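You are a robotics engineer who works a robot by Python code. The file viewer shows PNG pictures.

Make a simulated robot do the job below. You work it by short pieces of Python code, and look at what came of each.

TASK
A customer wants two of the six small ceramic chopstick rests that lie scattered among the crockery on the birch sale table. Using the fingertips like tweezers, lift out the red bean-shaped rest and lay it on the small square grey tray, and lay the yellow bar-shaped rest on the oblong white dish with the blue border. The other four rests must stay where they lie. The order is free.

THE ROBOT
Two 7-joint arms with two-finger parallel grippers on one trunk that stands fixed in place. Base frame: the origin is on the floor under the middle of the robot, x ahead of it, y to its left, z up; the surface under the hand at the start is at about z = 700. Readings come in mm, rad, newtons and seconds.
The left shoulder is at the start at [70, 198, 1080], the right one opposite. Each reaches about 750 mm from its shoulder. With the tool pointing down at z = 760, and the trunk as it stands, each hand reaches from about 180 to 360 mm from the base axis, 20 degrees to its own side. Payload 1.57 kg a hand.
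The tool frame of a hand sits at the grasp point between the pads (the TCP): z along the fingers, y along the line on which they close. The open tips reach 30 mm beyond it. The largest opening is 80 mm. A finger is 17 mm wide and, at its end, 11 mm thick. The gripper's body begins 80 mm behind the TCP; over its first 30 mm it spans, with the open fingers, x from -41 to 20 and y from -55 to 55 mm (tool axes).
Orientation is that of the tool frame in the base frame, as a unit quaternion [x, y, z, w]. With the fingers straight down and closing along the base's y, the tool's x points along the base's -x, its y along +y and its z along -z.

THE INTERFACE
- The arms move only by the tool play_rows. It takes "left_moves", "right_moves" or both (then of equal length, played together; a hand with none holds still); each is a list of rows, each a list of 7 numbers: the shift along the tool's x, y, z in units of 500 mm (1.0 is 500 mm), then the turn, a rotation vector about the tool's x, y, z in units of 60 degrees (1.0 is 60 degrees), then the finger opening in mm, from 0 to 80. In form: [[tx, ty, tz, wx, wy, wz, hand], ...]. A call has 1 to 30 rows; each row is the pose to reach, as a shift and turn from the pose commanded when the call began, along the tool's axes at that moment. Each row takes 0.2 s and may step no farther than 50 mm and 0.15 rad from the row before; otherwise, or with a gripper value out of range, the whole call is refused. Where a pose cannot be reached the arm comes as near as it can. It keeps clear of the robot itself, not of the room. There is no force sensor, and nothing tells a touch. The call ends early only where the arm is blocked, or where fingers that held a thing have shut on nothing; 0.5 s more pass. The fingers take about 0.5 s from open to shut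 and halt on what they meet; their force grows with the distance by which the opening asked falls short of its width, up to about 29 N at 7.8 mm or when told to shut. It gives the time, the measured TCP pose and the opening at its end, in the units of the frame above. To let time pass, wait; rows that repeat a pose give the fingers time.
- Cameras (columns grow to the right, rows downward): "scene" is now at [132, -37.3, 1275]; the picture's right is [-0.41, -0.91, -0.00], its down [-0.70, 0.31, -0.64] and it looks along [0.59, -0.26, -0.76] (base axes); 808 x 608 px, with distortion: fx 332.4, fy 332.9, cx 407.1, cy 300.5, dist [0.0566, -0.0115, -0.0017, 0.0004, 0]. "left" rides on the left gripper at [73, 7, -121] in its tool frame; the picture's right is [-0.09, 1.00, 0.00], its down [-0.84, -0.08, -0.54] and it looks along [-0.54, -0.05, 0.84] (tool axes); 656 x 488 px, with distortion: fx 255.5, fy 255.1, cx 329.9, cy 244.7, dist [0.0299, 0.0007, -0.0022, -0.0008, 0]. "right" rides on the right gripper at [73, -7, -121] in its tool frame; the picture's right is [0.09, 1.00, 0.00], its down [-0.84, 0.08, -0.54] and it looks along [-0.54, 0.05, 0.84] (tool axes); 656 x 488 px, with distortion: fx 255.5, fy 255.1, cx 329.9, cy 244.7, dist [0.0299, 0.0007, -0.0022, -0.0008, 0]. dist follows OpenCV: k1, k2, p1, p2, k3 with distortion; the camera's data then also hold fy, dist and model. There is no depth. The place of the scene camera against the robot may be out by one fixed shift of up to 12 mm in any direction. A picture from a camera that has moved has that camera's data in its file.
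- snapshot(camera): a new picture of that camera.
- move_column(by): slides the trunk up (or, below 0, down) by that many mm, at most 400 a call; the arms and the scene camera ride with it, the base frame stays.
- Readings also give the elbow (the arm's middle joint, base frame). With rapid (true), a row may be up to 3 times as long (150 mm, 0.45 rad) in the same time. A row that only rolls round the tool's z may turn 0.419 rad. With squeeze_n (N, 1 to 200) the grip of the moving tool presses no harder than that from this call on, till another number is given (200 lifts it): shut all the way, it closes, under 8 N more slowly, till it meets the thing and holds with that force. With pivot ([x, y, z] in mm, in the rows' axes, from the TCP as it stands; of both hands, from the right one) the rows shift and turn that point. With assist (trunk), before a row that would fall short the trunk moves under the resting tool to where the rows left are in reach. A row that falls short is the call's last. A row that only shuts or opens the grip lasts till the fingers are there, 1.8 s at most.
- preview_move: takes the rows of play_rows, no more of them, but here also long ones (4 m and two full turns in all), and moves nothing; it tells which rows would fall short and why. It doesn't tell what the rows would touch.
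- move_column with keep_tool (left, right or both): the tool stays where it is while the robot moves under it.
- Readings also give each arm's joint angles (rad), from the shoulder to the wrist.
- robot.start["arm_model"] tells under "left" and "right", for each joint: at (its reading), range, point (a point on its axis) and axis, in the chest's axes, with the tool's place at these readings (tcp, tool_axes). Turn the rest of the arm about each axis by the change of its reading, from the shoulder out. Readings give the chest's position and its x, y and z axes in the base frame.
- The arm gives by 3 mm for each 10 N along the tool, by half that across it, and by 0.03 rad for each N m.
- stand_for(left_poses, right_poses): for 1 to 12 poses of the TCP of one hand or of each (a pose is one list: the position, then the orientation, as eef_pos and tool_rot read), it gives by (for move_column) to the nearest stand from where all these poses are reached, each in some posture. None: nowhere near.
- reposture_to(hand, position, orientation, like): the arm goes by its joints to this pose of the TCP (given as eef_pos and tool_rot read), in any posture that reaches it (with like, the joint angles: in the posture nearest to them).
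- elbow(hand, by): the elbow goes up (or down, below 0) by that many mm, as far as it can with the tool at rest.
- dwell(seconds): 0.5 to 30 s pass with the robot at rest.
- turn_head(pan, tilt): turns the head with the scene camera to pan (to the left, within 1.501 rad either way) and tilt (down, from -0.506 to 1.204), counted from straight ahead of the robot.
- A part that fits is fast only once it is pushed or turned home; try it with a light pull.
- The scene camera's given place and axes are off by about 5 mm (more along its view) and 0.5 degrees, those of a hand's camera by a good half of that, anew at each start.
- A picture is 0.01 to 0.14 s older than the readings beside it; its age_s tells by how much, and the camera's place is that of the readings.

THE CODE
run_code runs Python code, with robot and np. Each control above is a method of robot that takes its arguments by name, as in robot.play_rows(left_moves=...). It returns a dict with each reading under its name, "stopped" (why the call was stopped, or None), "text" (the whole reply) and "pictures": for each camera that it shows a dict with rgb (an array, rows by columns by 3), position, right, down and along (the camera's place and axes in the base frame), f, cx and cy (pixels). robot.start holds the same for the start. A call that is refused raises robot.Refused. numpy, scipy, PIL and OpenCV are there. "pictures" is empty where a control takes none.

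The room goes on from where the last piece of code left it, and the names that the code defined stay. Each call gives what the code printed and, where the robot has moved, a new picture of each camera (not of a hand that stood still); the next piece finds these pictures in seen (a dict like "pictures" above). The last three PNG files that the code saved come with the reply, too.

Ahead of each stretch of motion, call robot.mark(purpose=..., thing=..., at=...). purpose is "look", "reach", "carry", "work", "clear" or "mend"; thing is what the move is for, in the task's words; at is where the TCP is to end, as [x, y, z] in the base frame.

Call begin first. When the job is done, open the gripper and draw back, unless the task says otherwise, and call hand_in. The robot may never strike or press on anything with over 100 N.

Request:
begin()

```text
The code runs in /workdir/runs/start0.
time: 0.0
left_eef_pos: [385.1, -56.7, 919.8]
left_tool_rot: [0.0, 1.0, 0.001, 0.0]
left_finger_gap: 80.2
left_joint angles: [1.258, 0.141, -1.147, 1.873, 1.363, -2.011, 1.618]
left_elbow: [309.3, 208.7, 1016.2]
right_eef_pos: [285.9, -370.5, 978.3]
right_tool_rot: [0.001, 1.0, 0.001, 0.001]
right_finger_gap: 79.9
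right_joint angles: [0.721, 2.274, -0.469, 2.389, 2.185, -1.44, 0.368]
right_elbow: [-10.8, -397.5, 1209.9]
trunk travel left (down, up): [-654.0, 286.0]
chest position: [2.0, -1.7, 1079.8]
chest axes: [[1.0, 0.0, -0.0018], [0.0, 1.0, 0.0013], [0.0018, -0.0013, 1.0]]
head pan, tilt: [-0.419, 0.867]
at 0 s; pictures: scene, right, left
```

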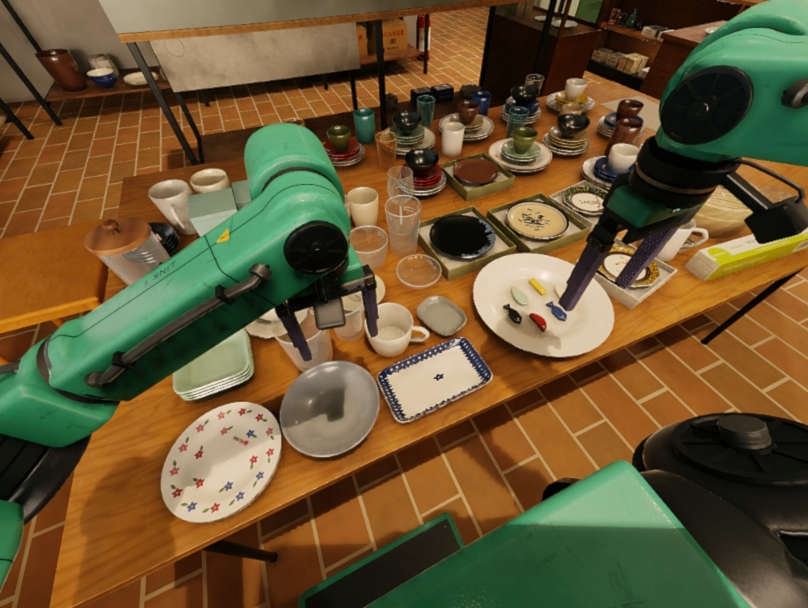

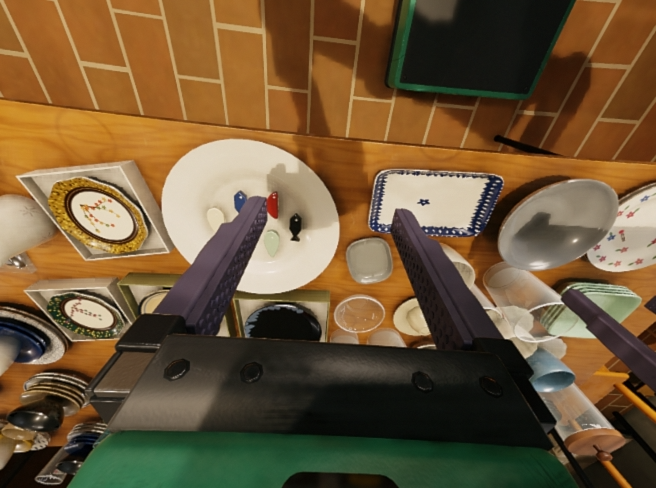

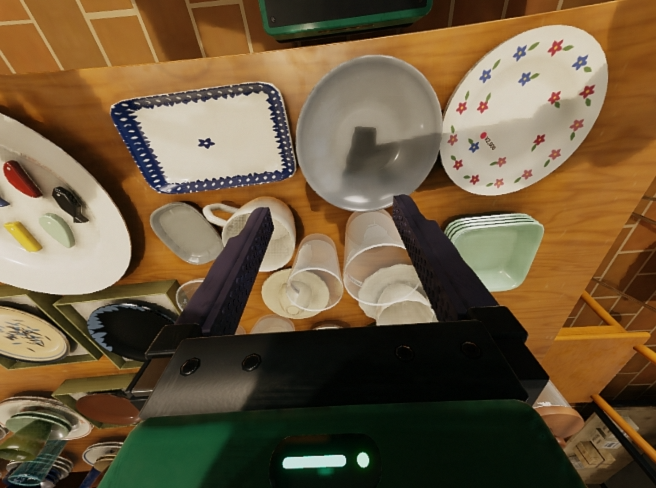

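```python
import cv2
from PIL import Image
from scipy.spatial.transform import Rotation as R
S=robot.start
print(S.keys())
P=S['pictures']
for k,v in P.items():
    print(k,{a:(b if a!='rgb' else b.shape) for a,b in v.items()})
def crop(p,x0,y0,x1,y1,s,name):
    im=p['rgb'][y0:y1,x0:x1]
    im=cv2.resize(np.asarray(im,dtype=np.uint8),None,fx=s,fy=s,interpolation=cv2.INTER_CUBIC)
    Image.fromarray(im).save(name)
crop(P['scene'],400,240,640,400,5,'a.png')
crop(P['right'],160,130,400,300,5,'b.png')
crop(P['left'],0,70,310,290,4,'c.png')
print(S['arm_model'])
```

```text
dict_keys(['stopped', 'text', 'time', 'left_eef_pos', 'left_tool_rot', 'left_finger_gap', 'left_joint angles', 'left_elbow', 'right_eef_pos', 'right_tool_rot', 'right_finger_gap', 'right_joint angles', 'right_elbow', 'trunk travel left (down, up)', 'chest position', 'chest axes', 'head pan, tilt', 'pictures', 'arm_model'])
scene {'position': array([ 132. ,  -37.3, 1275. ]), 'right': array([-4.075e-01, -9.132e-01, -5.000e-04]), 'down': array([-0.6978,  0.3117, -0.6449]), 'along': array([ 0.589 , -0.2624, -0.7643]), 'f': 332.4, 'cx': 407.1, 'cy': 300.5, 'fy': 332.9, 'dist': array([ 0.0566, -0.0115, -0.0017,  0.0004,  0.    ]), 'model': 'radial', 'age_s': 0.104, 'rgb': (608, 808, 3)}
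right {'position': array([ 210.5, -378.4, 1097.9]), 'right': array([-0.0928,  0.9957,  0.0013]), 'down': array([0.8372, 0.0773, 0.5414]), 'along': array([ 0.5389,  0.0513, -0.8408]), 'f': 255.5, 'cx': 329.9, 'cy': 244.7, 'fy': 255.1, 'dist': array([ 0.0299,  0.0007, -0.0022, -0.0008,  0.    ]), 'model': 'radial', 'age_s': 0.115, 'rgb': (488, 656, 3)}
left {'position': array([ 312.7,  -49.7, 1039.2]), 'right': array([0.0909, 0.9958, 0.002 ]), 'down': array([ 0.8378, -0.0777,  0.5403]), 'along': array([ 0.5382, -0.0474, -0.8415]), 'f': 255.5, 'cx': 329.9, 'cy': 244.7, 'fy': 255.1, 'dist': array([ 0.0299,  0.0007, -0.0022, -0.0008,  0.    ]), 'model': 'radial', 'age_s': 0.09, 'rgb': (488, 656, 3)}
{'left': {'at': [1.25856, 0.1419, -1.14703, 1.87274, 1.36293, -2.01114, 1.61722], 'range': [[-1.15192, 2.96706], [-0.40143, 2.56563], [-2.56563, 2.56563], [0.03491, 2.51327], [-2.86234, 2.86234], [-2.00713, 2.00713], [-3.00197, 3.00197]], 'point': [[68.1, 135.0, 0.2], [68.1, 199.8, 0.2], [138.7, 210.4, -22.5], [310.5, 209.9, -65.6], [333.6, 123.8, -31.8], [382.6, -54.0, 51.3], [382.7, -54.0, -3.7]], 'axis': [[0.0, -1.0, 0.0013], [0.3056, 0.0013, 0.9522], [-0.9426, -0.1409, 0.3027], [-0.2232, -0.4083, -0.8852], [0.0432, 0.903, -0.4274], [-0.9989, 0.0465, -0.0028], [-0.0027, 0.0015, 1.0]], 'slides': [False, False, False, False, False, False, False], 'tcp': [383.1, -54.3, -158.7], 'tool_axes': [[-1.0, 0.0, -0.0027], [0.0, 1.0, -0.0015], [0.0027, -0.0015, -1.0]]}, 'right': {'at': [0.7203, 2.27434, -0.46932, 2.38848, 2.18602, -1.44007, 0.36792], 'range': [[-1.15192, 2.96706], [-0.40143, 2.56563], [-2.56563, 2.56563], [0.03491, 2.51327], [-2.86234, 2.86234], [-2.00713, 2.00713], [-3.00197, 3.00197]], 'point': [[68.1, -132.1, 0.6], [68.1, -196.9, 0.7], [36.0, -254.0, 37.1], [-13.8, -395.4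, 131.4], [80.7, -383.3, 135.7], [280.8, -367.9, 110.9], [281.0, -367.9, 55.9]], 'axis': [[0.0, -1.0, 0.0013], [-0.7504, -0.0009, -0.661], [-0.4276, -0.7619, 0.4865], [-0.1102, 0.5781, 0.8085], [0.9256, 0.356, -0.1284], [0.3593, -0.9332, 0.0024], [0.0027, -0.0016, -1.0]], 'slides': [False, False, False, False, False, False, False], 'tcp': [281.4, -368.2, -99.1], 'tool_axes': [[-1.0, 0.0003, -0.0027], [0.0003, 1.0, -0.0016], [0.0027, -0.0016, -1.0]]}}
at 0 s; pictures: a.png, b.png, c.png
```

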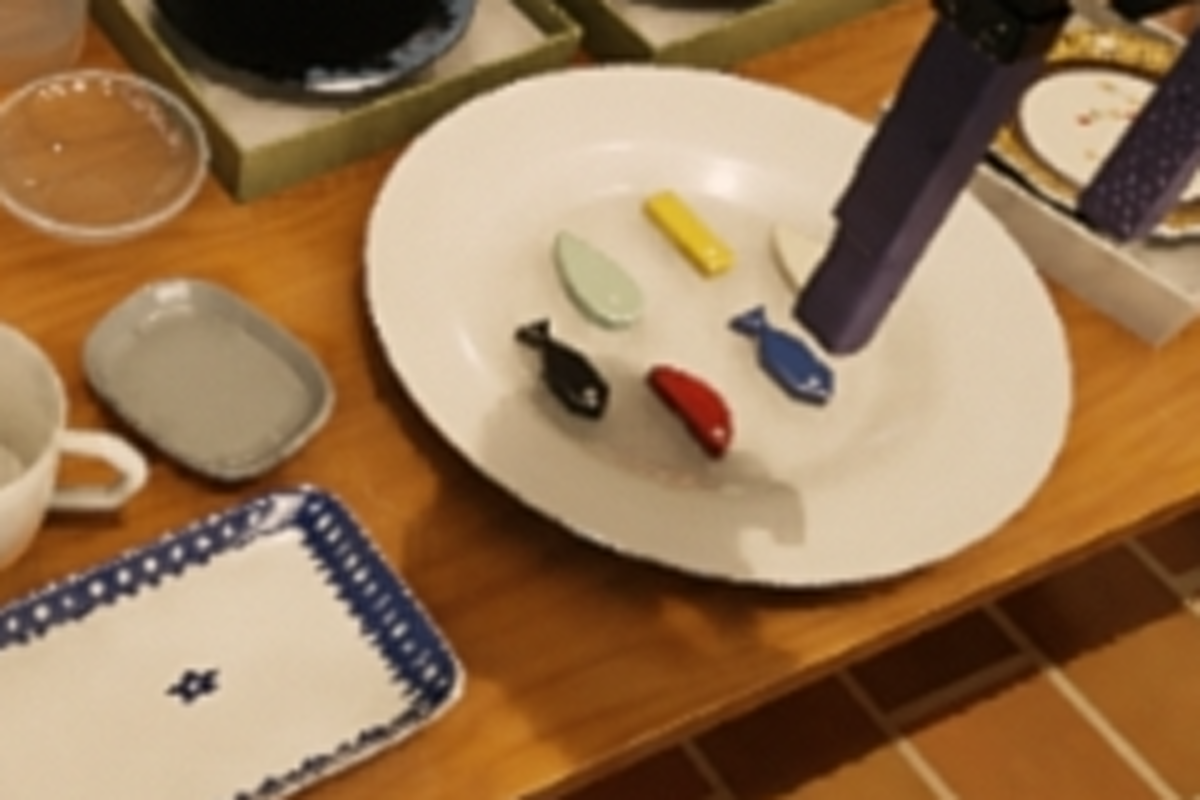

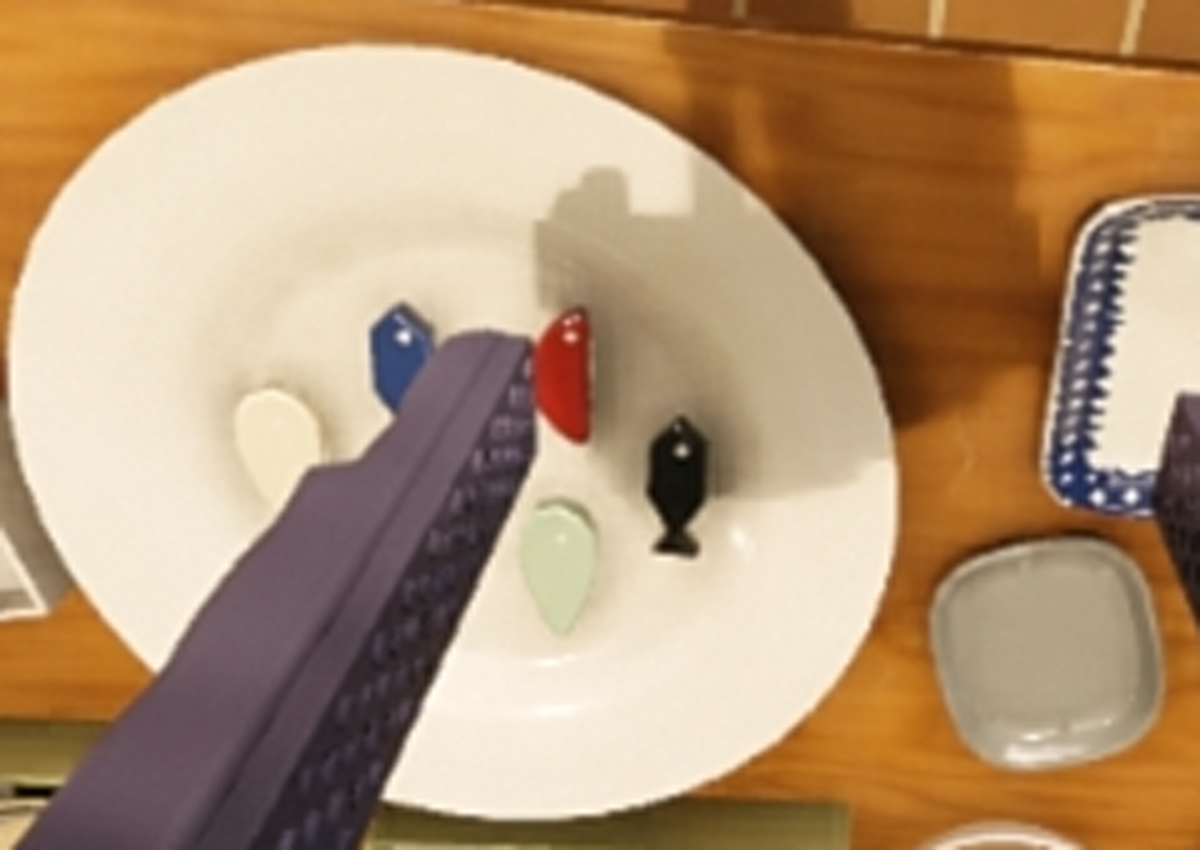

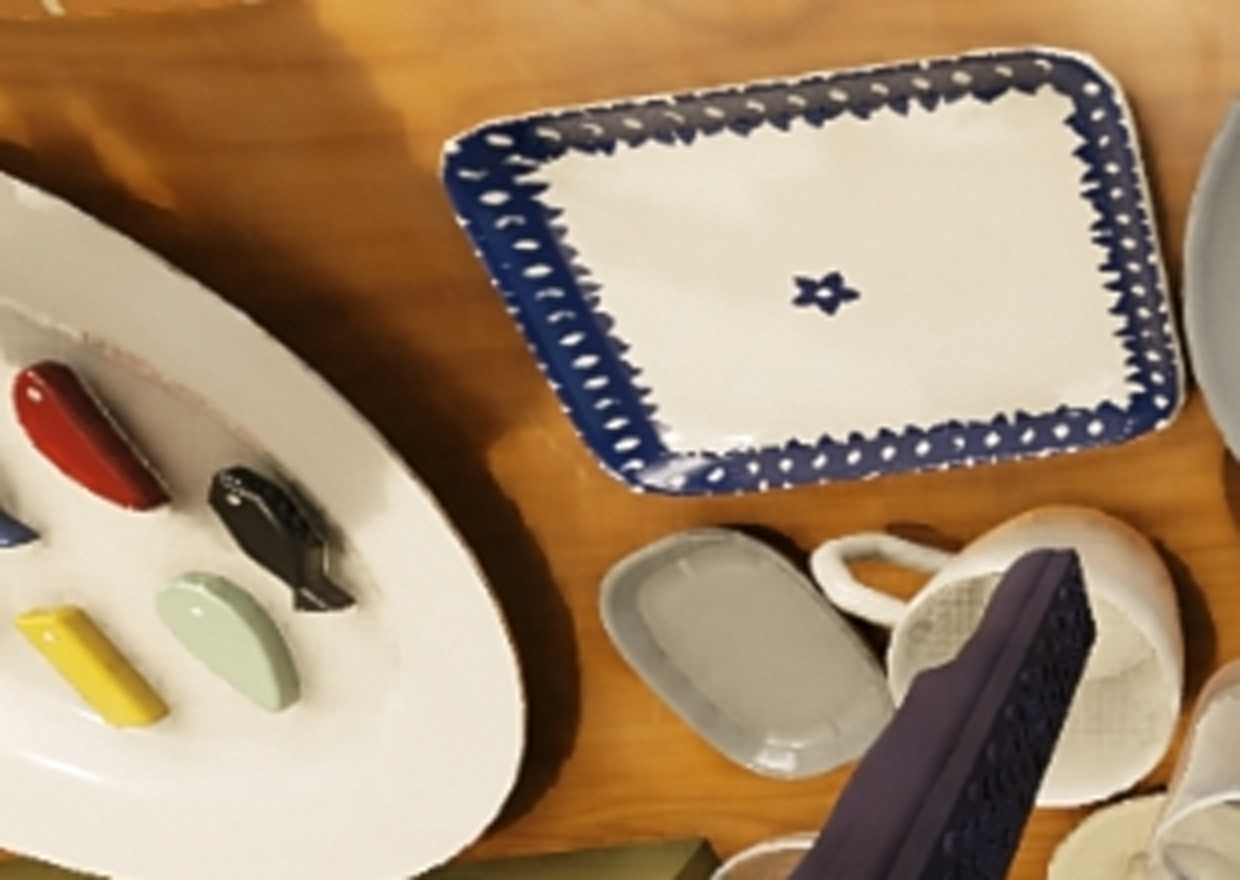

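```python
def KD(p): return np.array([[p['f'],0,p['cx']],[0,p['fy'],p['cy']],[0,0,1.]]),np.array(p['dist'],float)
def CR(p):
    M=np.array([p['right'],p['down'],p['along']],float)
    u,s,vt=np.linalg.svd(M); return u@vt
def ray(p,uv):
    K,D=KD(p)
    n=cv2.undistortPoints(np.array([[uv]],float),K,D)[0,0]
    d=CR(p).T@np.array([n[0],n[1],1.]); return np.array(p['position'],float),d/np.linalg.norm(d)
def onz(p,uv,z):
    o,d=ray(p,uv); return o+d*(z-o[2])/d[2]
def proj(p,X):
    X=np.atleast_2d(np.array(X,float)); K,D=KD(p)
    c=(X-p['position'])@CR(p).T
    x=c[:,0]/c[:,2]; y=c[:,1]/c[:,2]; r2=x*x+y*y
    k=1+D[0]*r2+D[1]*r2**2+D[4]*r2**3
    xd=x*k+2*D[2]*x*y+D[3]*(r2+2*x*x); yd=y*k+D[2]*(r2+2*y*y)+2*D[3]*x*y
    return np.c_[K[0,0]*xd+K[0,2],K[1,1]*yd+K[1,2]]
def tri(obs):
    A=np.zeros((3,3));b=np.zeros(3);rs=[]
    for p,uv in obs:
        o,d=ray(p,uv);M=np.eye(3)-np.outer(d,d);A+=M;b+=M@o;rs.append((o,M))
    X=np.linalg.solve(A,b)
    return X.round(1),[round(float(np.linalg.norm(M@(X-o))),1) for o,M in rs]
def cc(x0,y0,s): return lambda u,v:(x0+(u+.5)/s-.5,y0+(v+.5)/s-.5)
a=cc(400,240,5);b=cc(160,130,5);c=cc(0,70,4)
sc,ri,le=P['scene'],P['right'],P['left']
print('star',tri([(sc,a(192,686)),(le,c(824,293)),(ri,(424,201.5))]))
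print('star LR',tri([(le,c(824,293)),(ri,(424,201.5))]))
print('blk tail',tri([(sc,a(533,328)),(le,c(315,607)),(ri,b(676,552))]))
print('blk tail LR',tri([(le,c(315,607)),(ri,b(676,552))]))
print('green tip',tri([(sc,a(562,231)),(le,c(276,711)),(ri,b(563,636))]))
print('red far',tri([(sc,a(653,370)),(le,c(140,508)),(ri,b(582,443))]))
print('red cen',tri([(sc,a(693,408)),(le,c(85,437)),(ri,b(565,376))]))
print('yel cen',tri([(sc,a(689,233)),(le,c(91,667))]))
print('tray cen',tri([(sc,a(207,380)),(le,c(750,652)),(ri,b(1048,653))]))
def ortho(p,x0,x1,y0,y1,z,s):
    # up = +x, left = +y
    xs=np.arange(x1,x0,-1/s);ys=np.arange(y1,y0,-1/s)
    Y,X=np.meshgrid(ys,xs)
    uv=proj(p,np.c_[X.ravel(),Y.ravel(),np.full(X.size,z)]).astype(np.float32)
    im=cv2.remap(np.asarray(p['rgb'],np.uint8),uv[:,0].reshape(X.shape),uv[:,1].reshape(X.shape),cv2.INTER_CUBIC)
    return im
def grid(im,x0,x1,y0,y1,s,step):
    im=im.copy();ov=im.copy()
    for x in range(int(np.ceil(x0/step)*step),int(x1)+1,step):
        r=int(round((x1-x)*s));cv2.line(ov,(0,r),(im.shape[1],r),(0,200,255),1)
    for y in range(int(np.ceil(y0/step)*step),int(y1)+1,step):
        r=int(round((y1-y)*s));cv2.line(ov,(r,0),(r,im.shape[0]),(0,200,255),1)
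    im=cv2.addWeighted(im,.6,ov,.4,0)
    for x in range(int(np.ceil(x0/step)*step),int(x1)+1,step):
        r=int(round((x1-x)*s));cv2.putText(im,str(x),(2,r-2),0,.45,(0,0,255),1)
    for y in range(int(np.ceil(y0/step)*step),int(y1)+1,step):
        r=int(round((y1-y)*s));cv2.putText(im,str(y),(r+2,12),0,.45,(0,0,255),1)
    return im
def osave(p,box,z,s,step,name):
    Image.fromarray(grid(ortho(p,*box,z,s),*box,s,step)).save(name)
box=(280,600,-640,-100)
osave(sc,box,712,2.2,50,'a.png');osave(ri,box,712,2.2,50,'b.png');osave(le,box,712,2.2,50,'c.png')
```

```text
star (array([ 367.9, -207.5,  707.2]), [7.4, 3.5, 4.4])
star LR (array([ 365.3, -207.3,  702.7]), [0.2, 0.2])
blk tail (array([ 456.5, -417.7,  712.7]), [7.5, 4.8, 2.7])
blk tail LR (array([ 454. , -417.8,  709.5]), [1.1, 1.1])
green tip (array([ 497.3, -459.6,  713. ]), [8.9, 5.7, 3.2])
red far (array([ 417. , -450.1,  712.3]), [7.7, 4.5, 3.3])
red cen (array([ 395.1, -455.5,  708. ]), [8.6, 5.4, 3.5])
yel cen (array([ 477.4, -516.1,  708.9]), [7.0, 7.0])
tray cen (array([ 489. , -277.5,  711.1]), [8.0, 5.8, 2.4])
at 0 s; pictures: a.png, b.png, c.png
```

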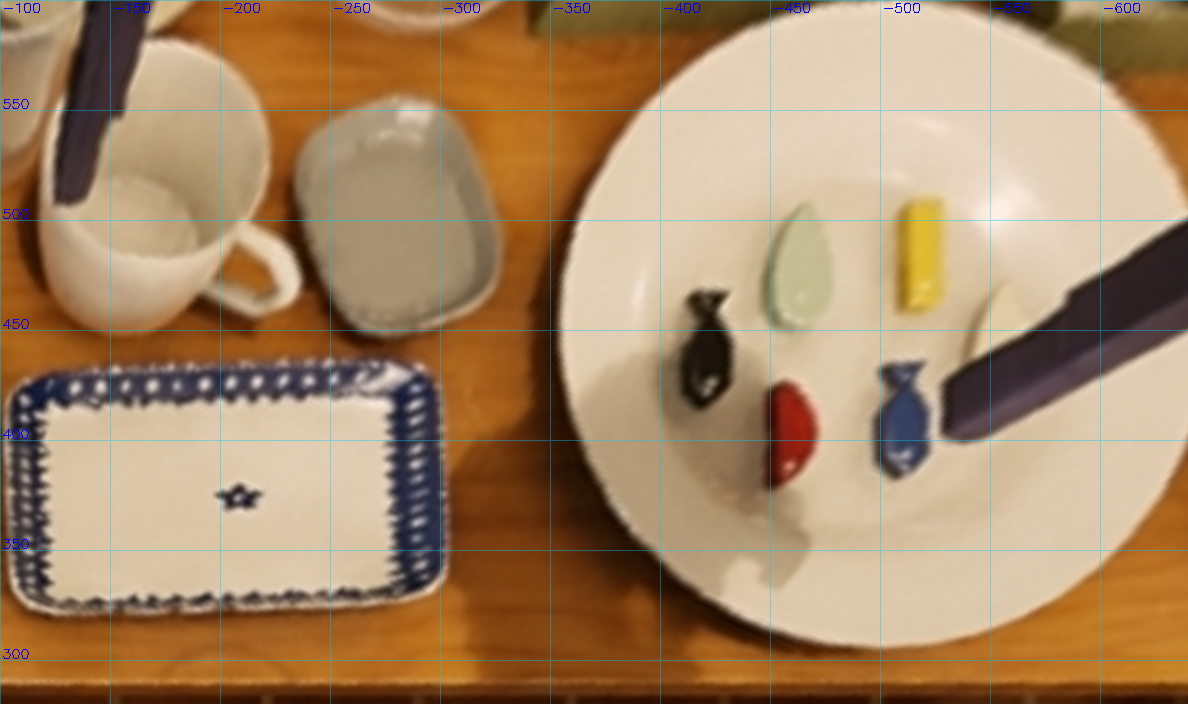

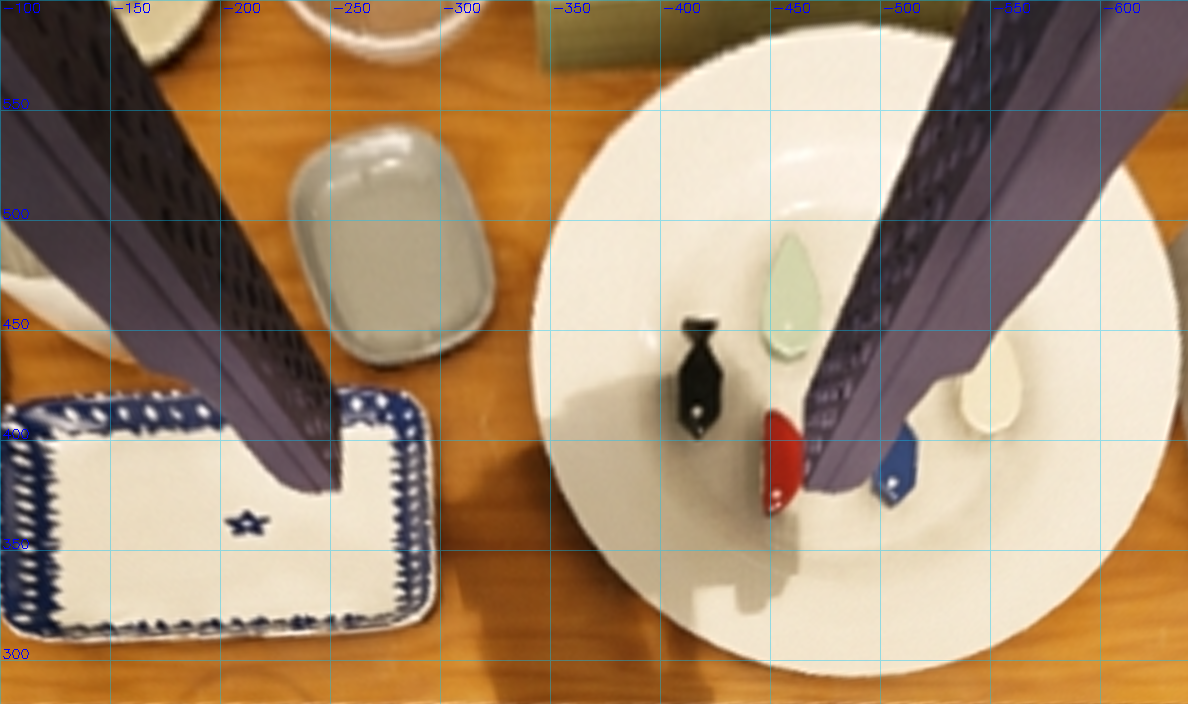

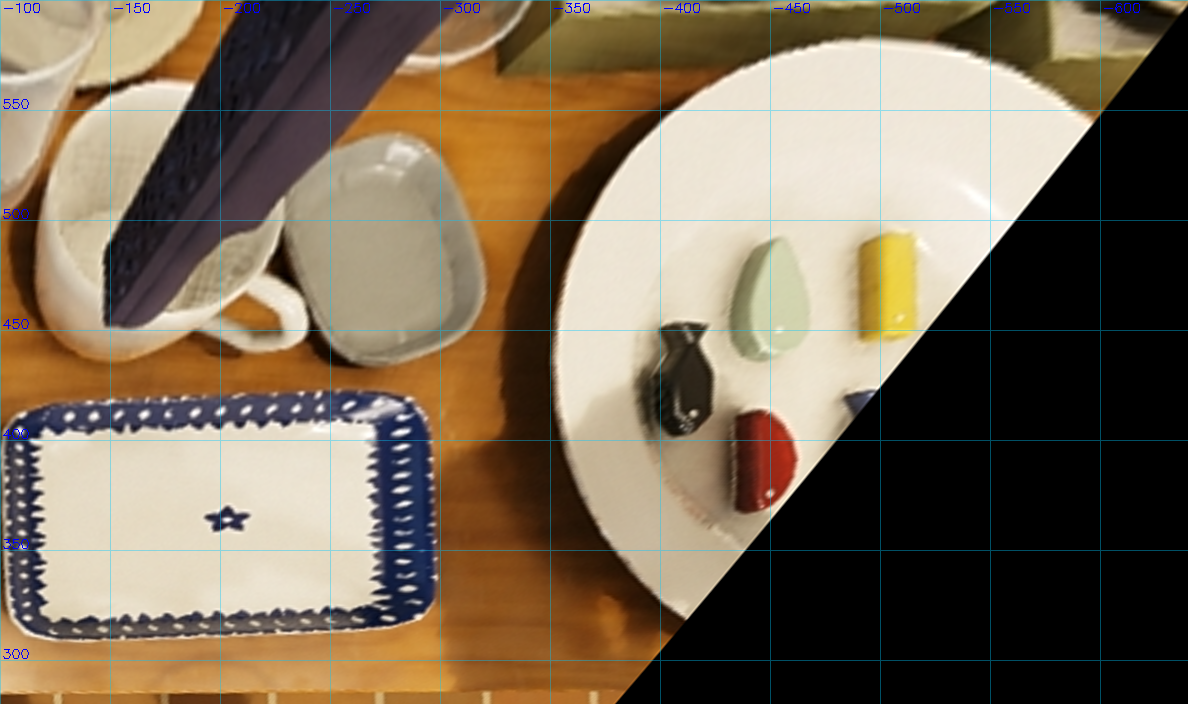

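```python
Q=[0,1,0,0]
poses=[[390,-457,737]+Q,[390,-457,810]+Q,[487,-278,737]+Q,[487,-278,800]+Q,[474,-516,737]+Q,[474,-516,800]+Q,[365,-215,735]+Q,[365,-215,810]+Q]
print(robot.stand_for(right_poses=poses))
cmd={'p':np.array(S['right_eef_pos'],float),'R':R.from_quat(S['right_tool_rot'])}
R0=R.from_quat(Q)
def row(p,Rt,g,base=None):
    base=base or cmd
    t=base['R'].inv().apply(np.array(p,float)-base['p'])/500
    w=(base['R'].inv()*Rt).as_rotvec()/np.radians(60)
    return [*map(float,t),*map(float,w),float(g)]
seq=[[390,-457,810],[390,-457,737],[390,-457,790],[487,-278,790],[487,-278,737],[487,-278,790],[474,-516,790],[474,-516,737],[474,-516,790],[365,-215,790],[365,-215,735],[365,-215,810]]
r=robot.preview_move(right_moves=[row(p,R0,40) for p in seq])
print(r['text'])
crop(ri,140,180,330,350,6,'a.png');crop(ri,360,190,550,360,6,'b.png')
```

```text
{'stopped': None, 'text': 'by: -100.0', 'by': -100.0, 'pictures': {}}
every row is in reach
at 0 s; pictures: scene, a.png, b.png
```

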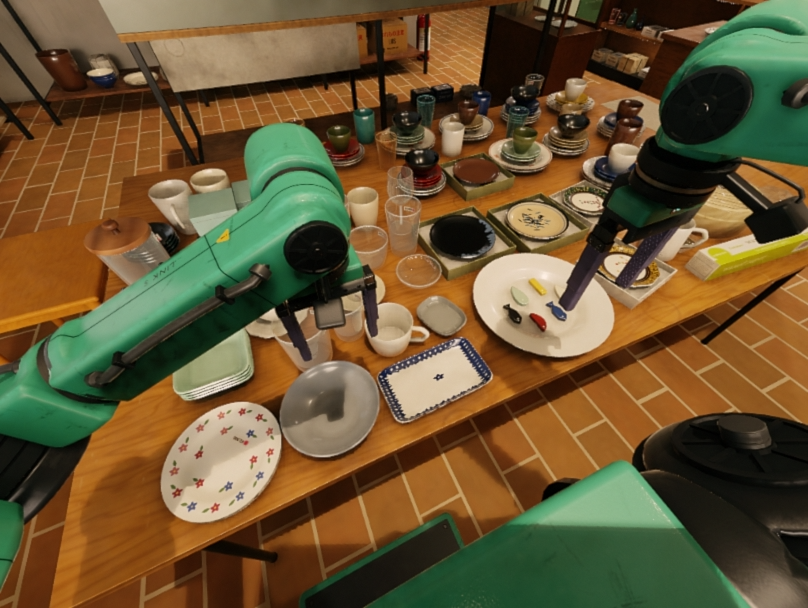

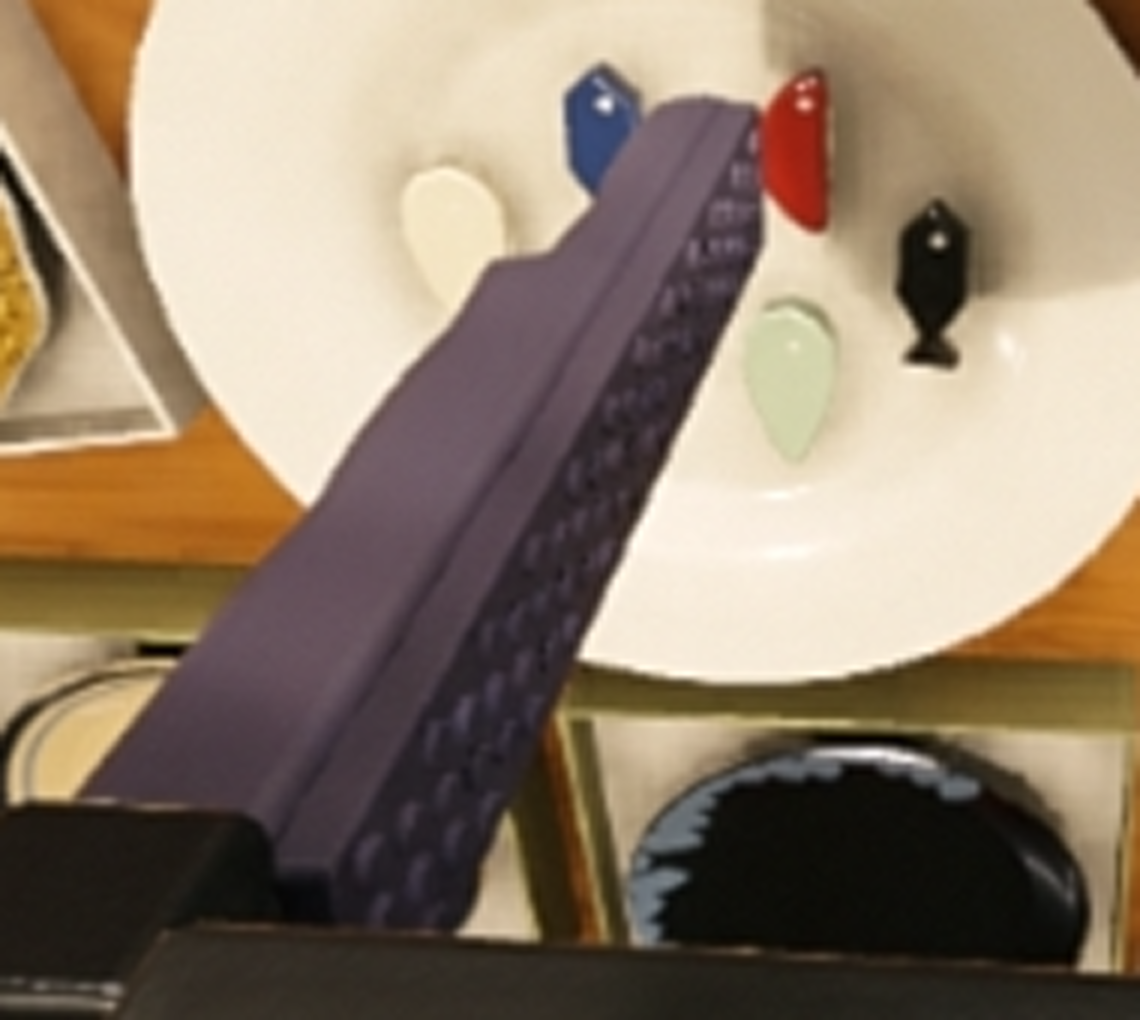

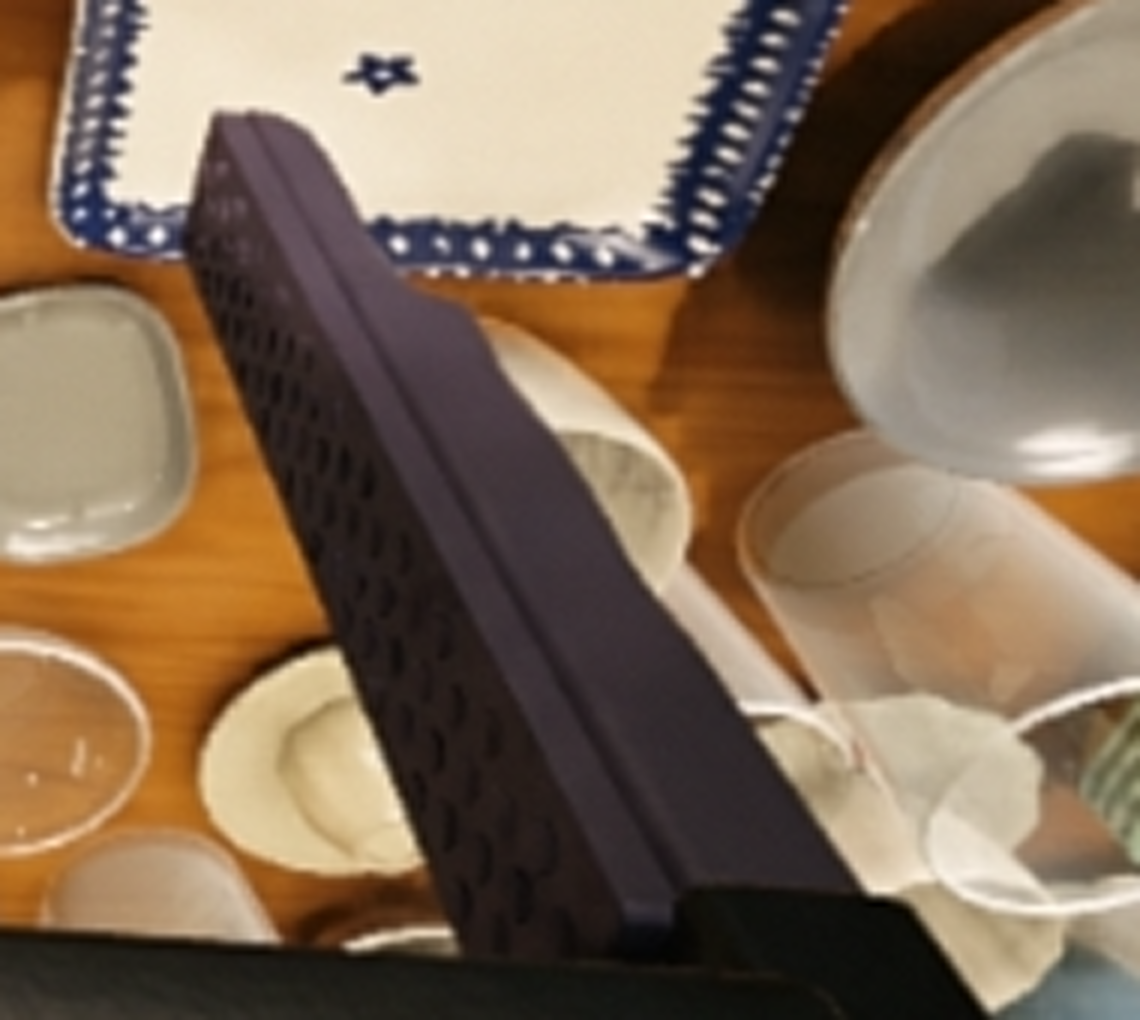

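```python
def toolpts(st,pts,h='right'):
    return np.array(st[h+'_eef_pos'])+R.from_quat(st[h+'_tool_rot']).apply(pts)
print(proj(ri,toolpts(S,[[8.5,-40,30],[-8.5,-40,30],[8.5,40,30],[-8.5,40,30]])))
a=cc(140,180,6);b=cc(360,190,6)
print(a(757,105),a(763,243),b(217,112),b(187,250))
from scipy.spatial.transform import Slerp
from scipy.interpolate import CubicSpline
cmd['g']=80.
hist=[]
def play(pts,Rs,gs,**kw):
    rows=[row(p,Rt,g) for p,Rt,g in zip(pts,Rs,gs)]
    r=robot.play_rows(right_moves=rows,**kw)
    cmd.update(p=np.array(pts[-1],float),R=Rs[-1],g=gs[-1])
    print(r['text']); hist.append(r); return r
def ease(n):
    t=np.arange(1,n+1)/n; return t*t*(3-2*t)
def line(p,n,g=None,Rt=None,**kw):
    g=cmd['g'] if g is None else g; Rt=cmd['R'] if Rt is None else Rt
    s=ease(n); sl=Slerp([0,1],R.concatenate([cmd['R'],Rt]))
    return play([cmd['p']+(np.array(p,float)-cmd['p'])*k for k in s],[sl(k) for k in s],[cmd['g']+(g-cmd['g'])*k for k in s],**kw)
def bez(ctrl,n):
    from math import comb
    C=np.array(ctrl,float);m=len(C)-1;t=np.linspace(0,1,400)[:,None]
    B=sum(comb(m,i)*t**i*(1-t)**(m-i)*C[i] for i in range(m+1))
    L=np.r_[0,np.cumsum(np.linalg.norm(np.diff(B,axis=0),axis=1))]
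    s=ease(n)*L[-1]
    return np.array([np.interp(s,L,B[:,i]) for i in range(3)]).T
robot.mark(purpose='reach',thing='red bean-shaped rest',at=[390,-455,737])
n=11
pts=bez([cmd['p'],[375,-443,880],[389,-455,795]],n)
gs=[80,76,71,66,60,54,48,42,38,38,38]
r1=play(pts,[R0]*n,gs)
print(r1['pictures'].keys())
```

```text
[[268.62022862 200.67720611]
 [269.5586707  224.6225331 ]
 [394.35182205 211.78652281]
 [388.51768314 234.55196585]]
(265.75, 197.08333333333334) (266.75, 220.08333333333334) (395.75, 208.25) (390.75, 231.25)
time: 3.5
left_eef_pos: [385.2, -57.2, 920.0]
left_tool_rot: [0.0, 1.0, 0.001, 0.0]
left_finger_gap: 80.2
left_joint angles: [1.26, 0.14, -1.147, 1.873, 1.365, -2.012, 1.62]
left_elbow: [313.0, 207.2, 1013.5]
right_eef_pos: [388.1, -455.0, 797.4]
right_tool_rot: [0.002, 1.0, 0.001, 0.0]
right_finger_gap: 38.1
right_joint angles: [0.215, 1.587, -0.457, 1.85, 1.518, -1.333, 0.281]
right_elbow: [95.4, -449.1, 1077.5]
right joints allow a turn about the tool's z of: [2.618, -3.142]
trunk travel left (down, up): [-654.0, 286.0]
chest position: [2.5, -2.0, 1079.8]
chest axes: [[1.0, 0.0, -0.0022], [0.0, 1.0, 0.0016], [0.0022, -0.0016, 1.0]]
head pan, tilt: [-0.419, 0.867]
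dict_keys([])
at 3 s; pictures: scene, right
```

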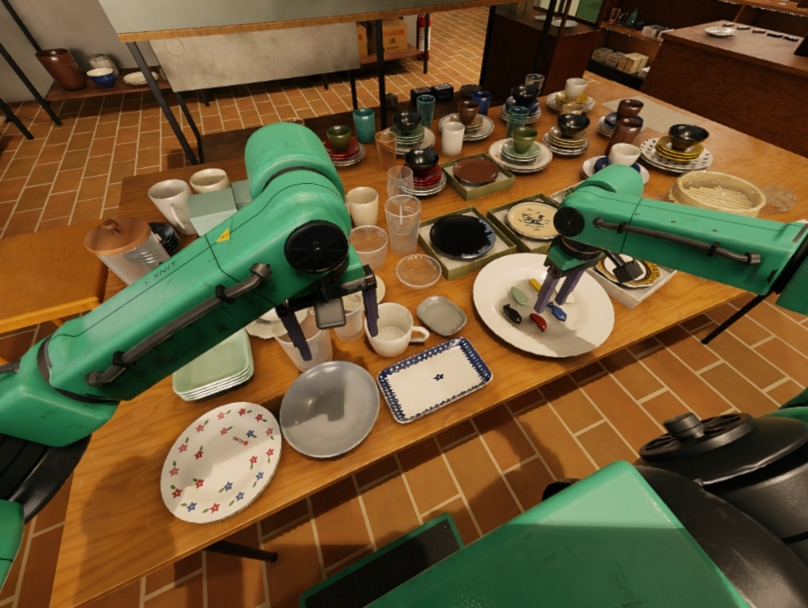

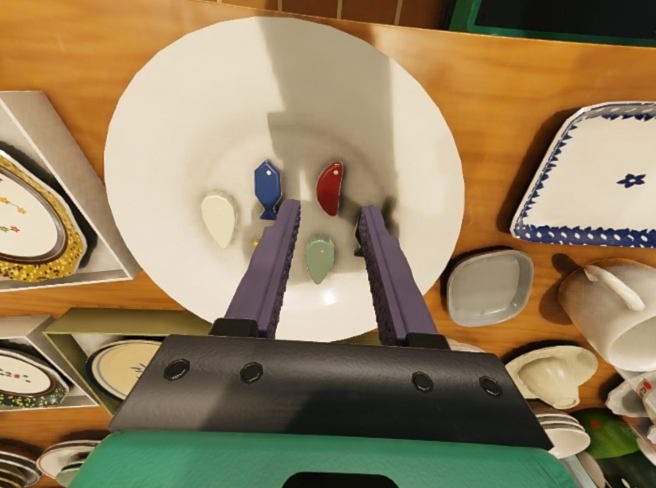

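```python
def avg(cam,n=6):
    ps=[robot.snapshot(camera=cam)['pictures'][cam] for i in range(n)]
    p=dict(ps[-1]);p['rgb']=np.mean([q['rgb'] for q in ps],axis=0).round().astype(np.uint8);return p
ri1=avg('right');sc1=avg('scene');le1=avg('left')
print({k:v for k,v in ri1.items() if k!='rgb'})
print(seen['right']['position'])
crop(ri1,190,140,410,300,6,'a.png')
crop(ri1,430,90,656,340,5,'b.png')
crop(le1,0,140,120,270,9,'c.png')
```

```text
{'position': array([ 314.2, -462.1,  917.2]), 'right': array([-0.0924,  0.9957,  0.002 ]), 'down': array([0.8374, 0.0766, 0.5413]), 'along': array([ 0.5388,  0.0516, -0.8408]), 'f': 255.5, 'cx': 329.9, 'cy': 244.7, 'fy': 255.1, 'dist': array([ 0.0299,  0.0007, -0.0022, -0.0008,  0.    ]), 'model': 'radial', 'age_s': 0.109}
[ 314.2 -462.1  917.2]
at 3 s; pictures: a.png, b.png, c.png
```

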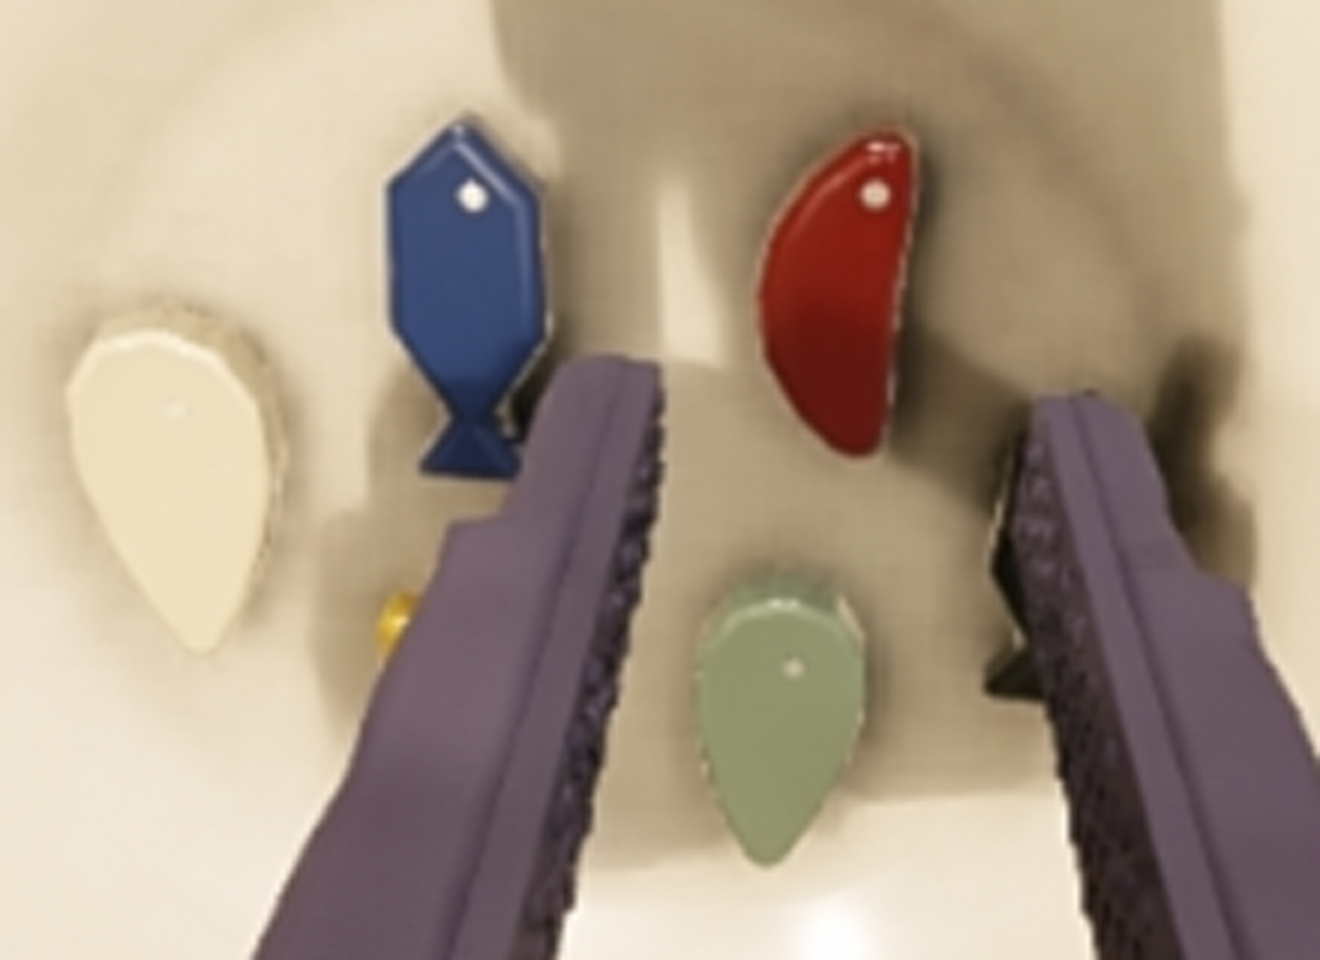

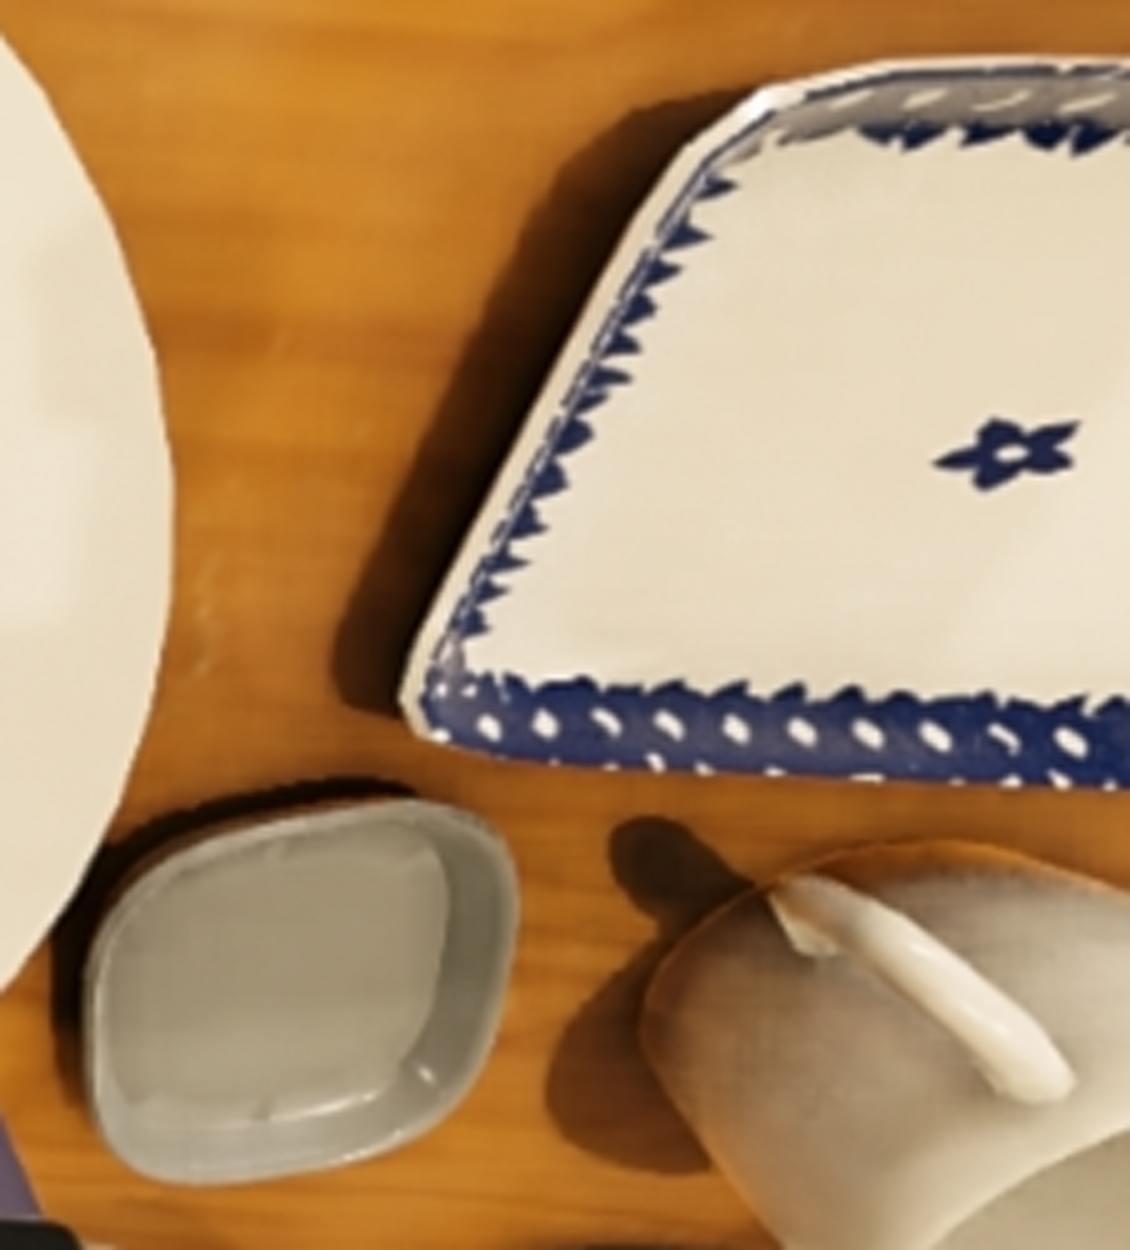

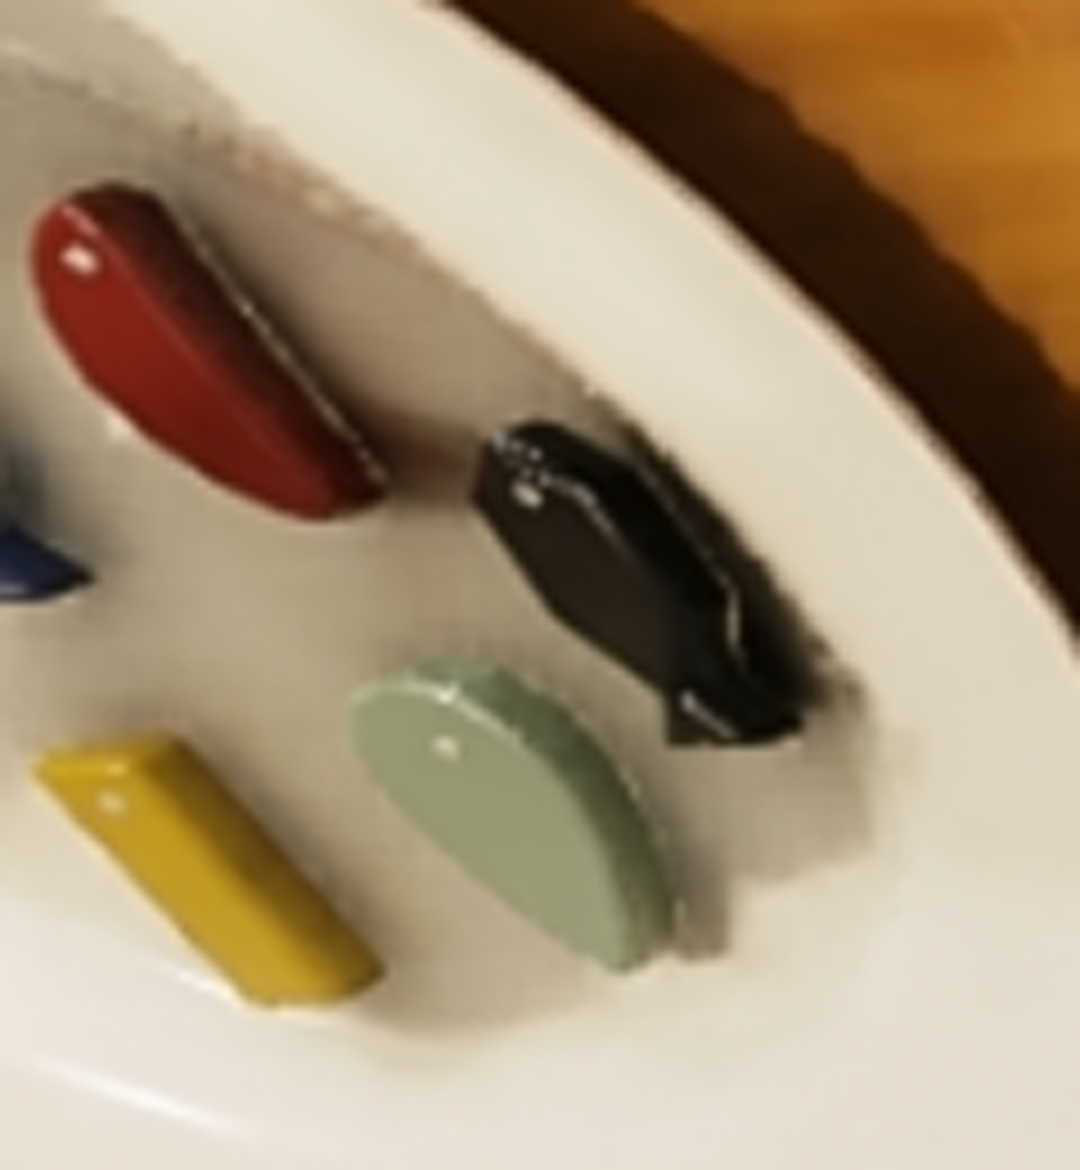

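```python
from scipy.optimize import least_squares
def dot(p,uv,r=2):
    im=cv2.resize(p['rgb'][:,:,2].astype(np.float32),None,fx=8,fy=8,interpolation=cv2.INTER_CUBIC)
    u,v=int(round((uv[0]+.5)*8-.5)),int(round((uv[1]+.5)*8-.5));k=int(r*8)
    w=im[v-k:v+k+1,u-k:u+k+1];yy,xx=np.mgrid[-k:k+1,-k:k+1];m=xx**2+yy**2<=k*k
    w=np.clip(w-(w[m].max()+w[m].min())/2,0,None)*m
    return ((u+(w*xx).sum()/w.sum()+.5)/8-.5,(v+(w*yy).sum()/w.sum()+.5)/8-.5)
A0=cc(140,180,6);B0=cc(360,190,6);A1=cc(190,140,6);B1=cc(430,90,5);L1=cc(0,140,9);L0=cc(0,70,4);S0=cc(400,240,5)
views={'ri':(ri,'r'),'ri1':(ri1,'r'),'le':(le,'l'),'le1':(le1,'l'),'sc':(sc,'s'),'sc1':(sc1,'s')}
obs=[]
def add(n,v,uv,d=0,s=.4): obs.append((n,v,dot(views[v][0],uv,d) if d else uv,s))
add('red','ri',A0(805,104),1.7);add('red','ri1',A1(875,194),3.5);add('red','le1',L1(80,259),3);add('red','sc',S0(719,434),2)
add('blue','ri',A0(604,103),1.7);add('blue','ri1',A1(472,196),3.5);add('blue','sc',S0(815,381),1.5)
add('green','ri',A0(793,346),2);add('green','ri1',A1(793,667),3);add('green','le1',L1(445,745),3);add('green','sc',S0(616,299),2)
add('black','ri',A0(939,239),2);add('black','le1',L1(529,493),1.7);add('black','sc',S0(591,396),1.5)
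add('yel','le1',L1(111,801),2);add('yel','sc',S0(709,253),1.5)
add('star','ri',B0(382,74));add('star','ri1',B1(1011,454));add('star','le',L0(824,293));add('star','sc',S0(192,686))
add('gtip','ri',A0(795,463),0,.8);add('gtip','ri1',A1(765,867),0,.8);add('gtip','le1',L1(622,970),0,.8)
known=[]
def tips(v,st,u1,u2):
    g=st['right_finger_gap']/2
    X=toolpts(st,[[8.5,-g,30],[8.5,g,30]])
    known.append((v,X[0],u1,1.));known.append((v,X[1],u2,1.))
tips('ri',S,A0(757,105),B0(217,112));tips('ri1',r1,A1(660,363),A1(1037,397))
def corr(p,e):
    q=dict(p);M=CR(p);q['position']=p['position']+M.T@e[:3]
    M2=R.from_rotvec(np.radians(e[3:6])).as_matrix()@M
    q['right'],q['down'],q['along']=M2;return q
def BA(useknown=True):
    names=sorted(set(o[0] for o in obs));ci={'r':0,'l':6,'s':12}
    X0=np.array([tri([(views[v][0],uv) for n,v,uv,s in obs if n==m])[0] for m in names])
    sig=np.array([2,2,2.5,.25,.25,.25]*2+[7,7,8,.4,.4,.4])
    def f(x):
        C={v:corr(p,x[ci[k]:ci[k]+6]) for v,(p,k) in views.items()};X=x[18:].reshape(-1,3)
        r=[x[:18]/sig]
        for n,v,uv,s in obs:r.append((proj(C[v],X[names.index(n)])[0]-uv)/s)
        if useknown:
            for v,Xk,uv,s in known:r.append((proj(C[v],Xk)[0]-uv)/s)
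        return np.concatenate(r)
    o=least_squares(f,np.r_[np.zeros(18),X0.ravel()]);sd=np.sqrt(np.diag(np.linalg.inv(o.jac.T@o.jac)))
    print('cost',o.cost,'max',abs(o.fun).max());print(o.x[:18].reshape(3,6).round(2))
    for i,n in enumerate(names):print(n,o.x[18+3*i:21+3*i].round(1),sd[18+3*i:21+3*i].round(1))
    return {k:o.x[i:i+6] for k,i in ci.items()},dict(zip(names,o.x[18:].reshape(-1,3)))
BA(False);E,X=BA()
box=(340,520,-590,-380)
z=X['red'][2]
osave(corr(ri1,E['r']),box,z,5,10,'a.png');osave(corr(le1,E['l']),box,z,5,10,'b.png');osave(corr(sc,E['s']),box,z,5,10,'c.png')
```

```text
cost 5.834351741071806 max 1.001874936680882
[[ 0.95 -0.16  1.81  0.17  0.07  0.18]
 [-0.8   0.91 -1.82  0.14  0.25 -0.05]
 [ 4.38  6.56  1.51  0.24 -0.03  0.12]]
black [ 411.1 -415.4  718.9] [1.8 1.8 2.4]
blue [ 380.5 -503.1  717.2] [1.9 1.8 3.2]
green [ 449.7 -456.   718. ] [1.9 1.7 2.3]
gtip [ 491.6 -457.4  717.6] [2.2 1.8 2.5]
red [ 375.2 -451.2  717.8] [1.8 1.7 2.3]
star [ 365.6 -209.5  705.7] [1.7 1.7 2.2]
yel [ 455.  -511.4  717.6] [2.3 3.3 3.3]
cost 11.110122051778353 max 1.7089456056613699
[[ 0.56  0.23  4.21  0.17  0.07  0.19]
 [-0.75  1.41 -0.59  0.19  0.19 -0.07]
 [ 4.09  6.37  2.95  0.24  0.    0.13]]
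black [ 412.7 -415.7  717.3] [1.  0.9 1.9]
blue [ 382.  -503.3  715.8] [1.1 0.7 2.9]
green [ 451.4 -456.2  716.4] [1.1 0.5 1.9]
gtip [ 493.2 -457.7  716. ] [1.5 0.8 2.1]
red [ 376.8 -451.5  716.2] [0.8 0.5 1.9]
star [ 367.3 -209.7  703.7] [0.9 1.1 1.4]
yel [ 456.7 -511.7  716. ] [1.6 2.9 3. ]
at 3 s; pictures: a.png, b.png, c.png
```

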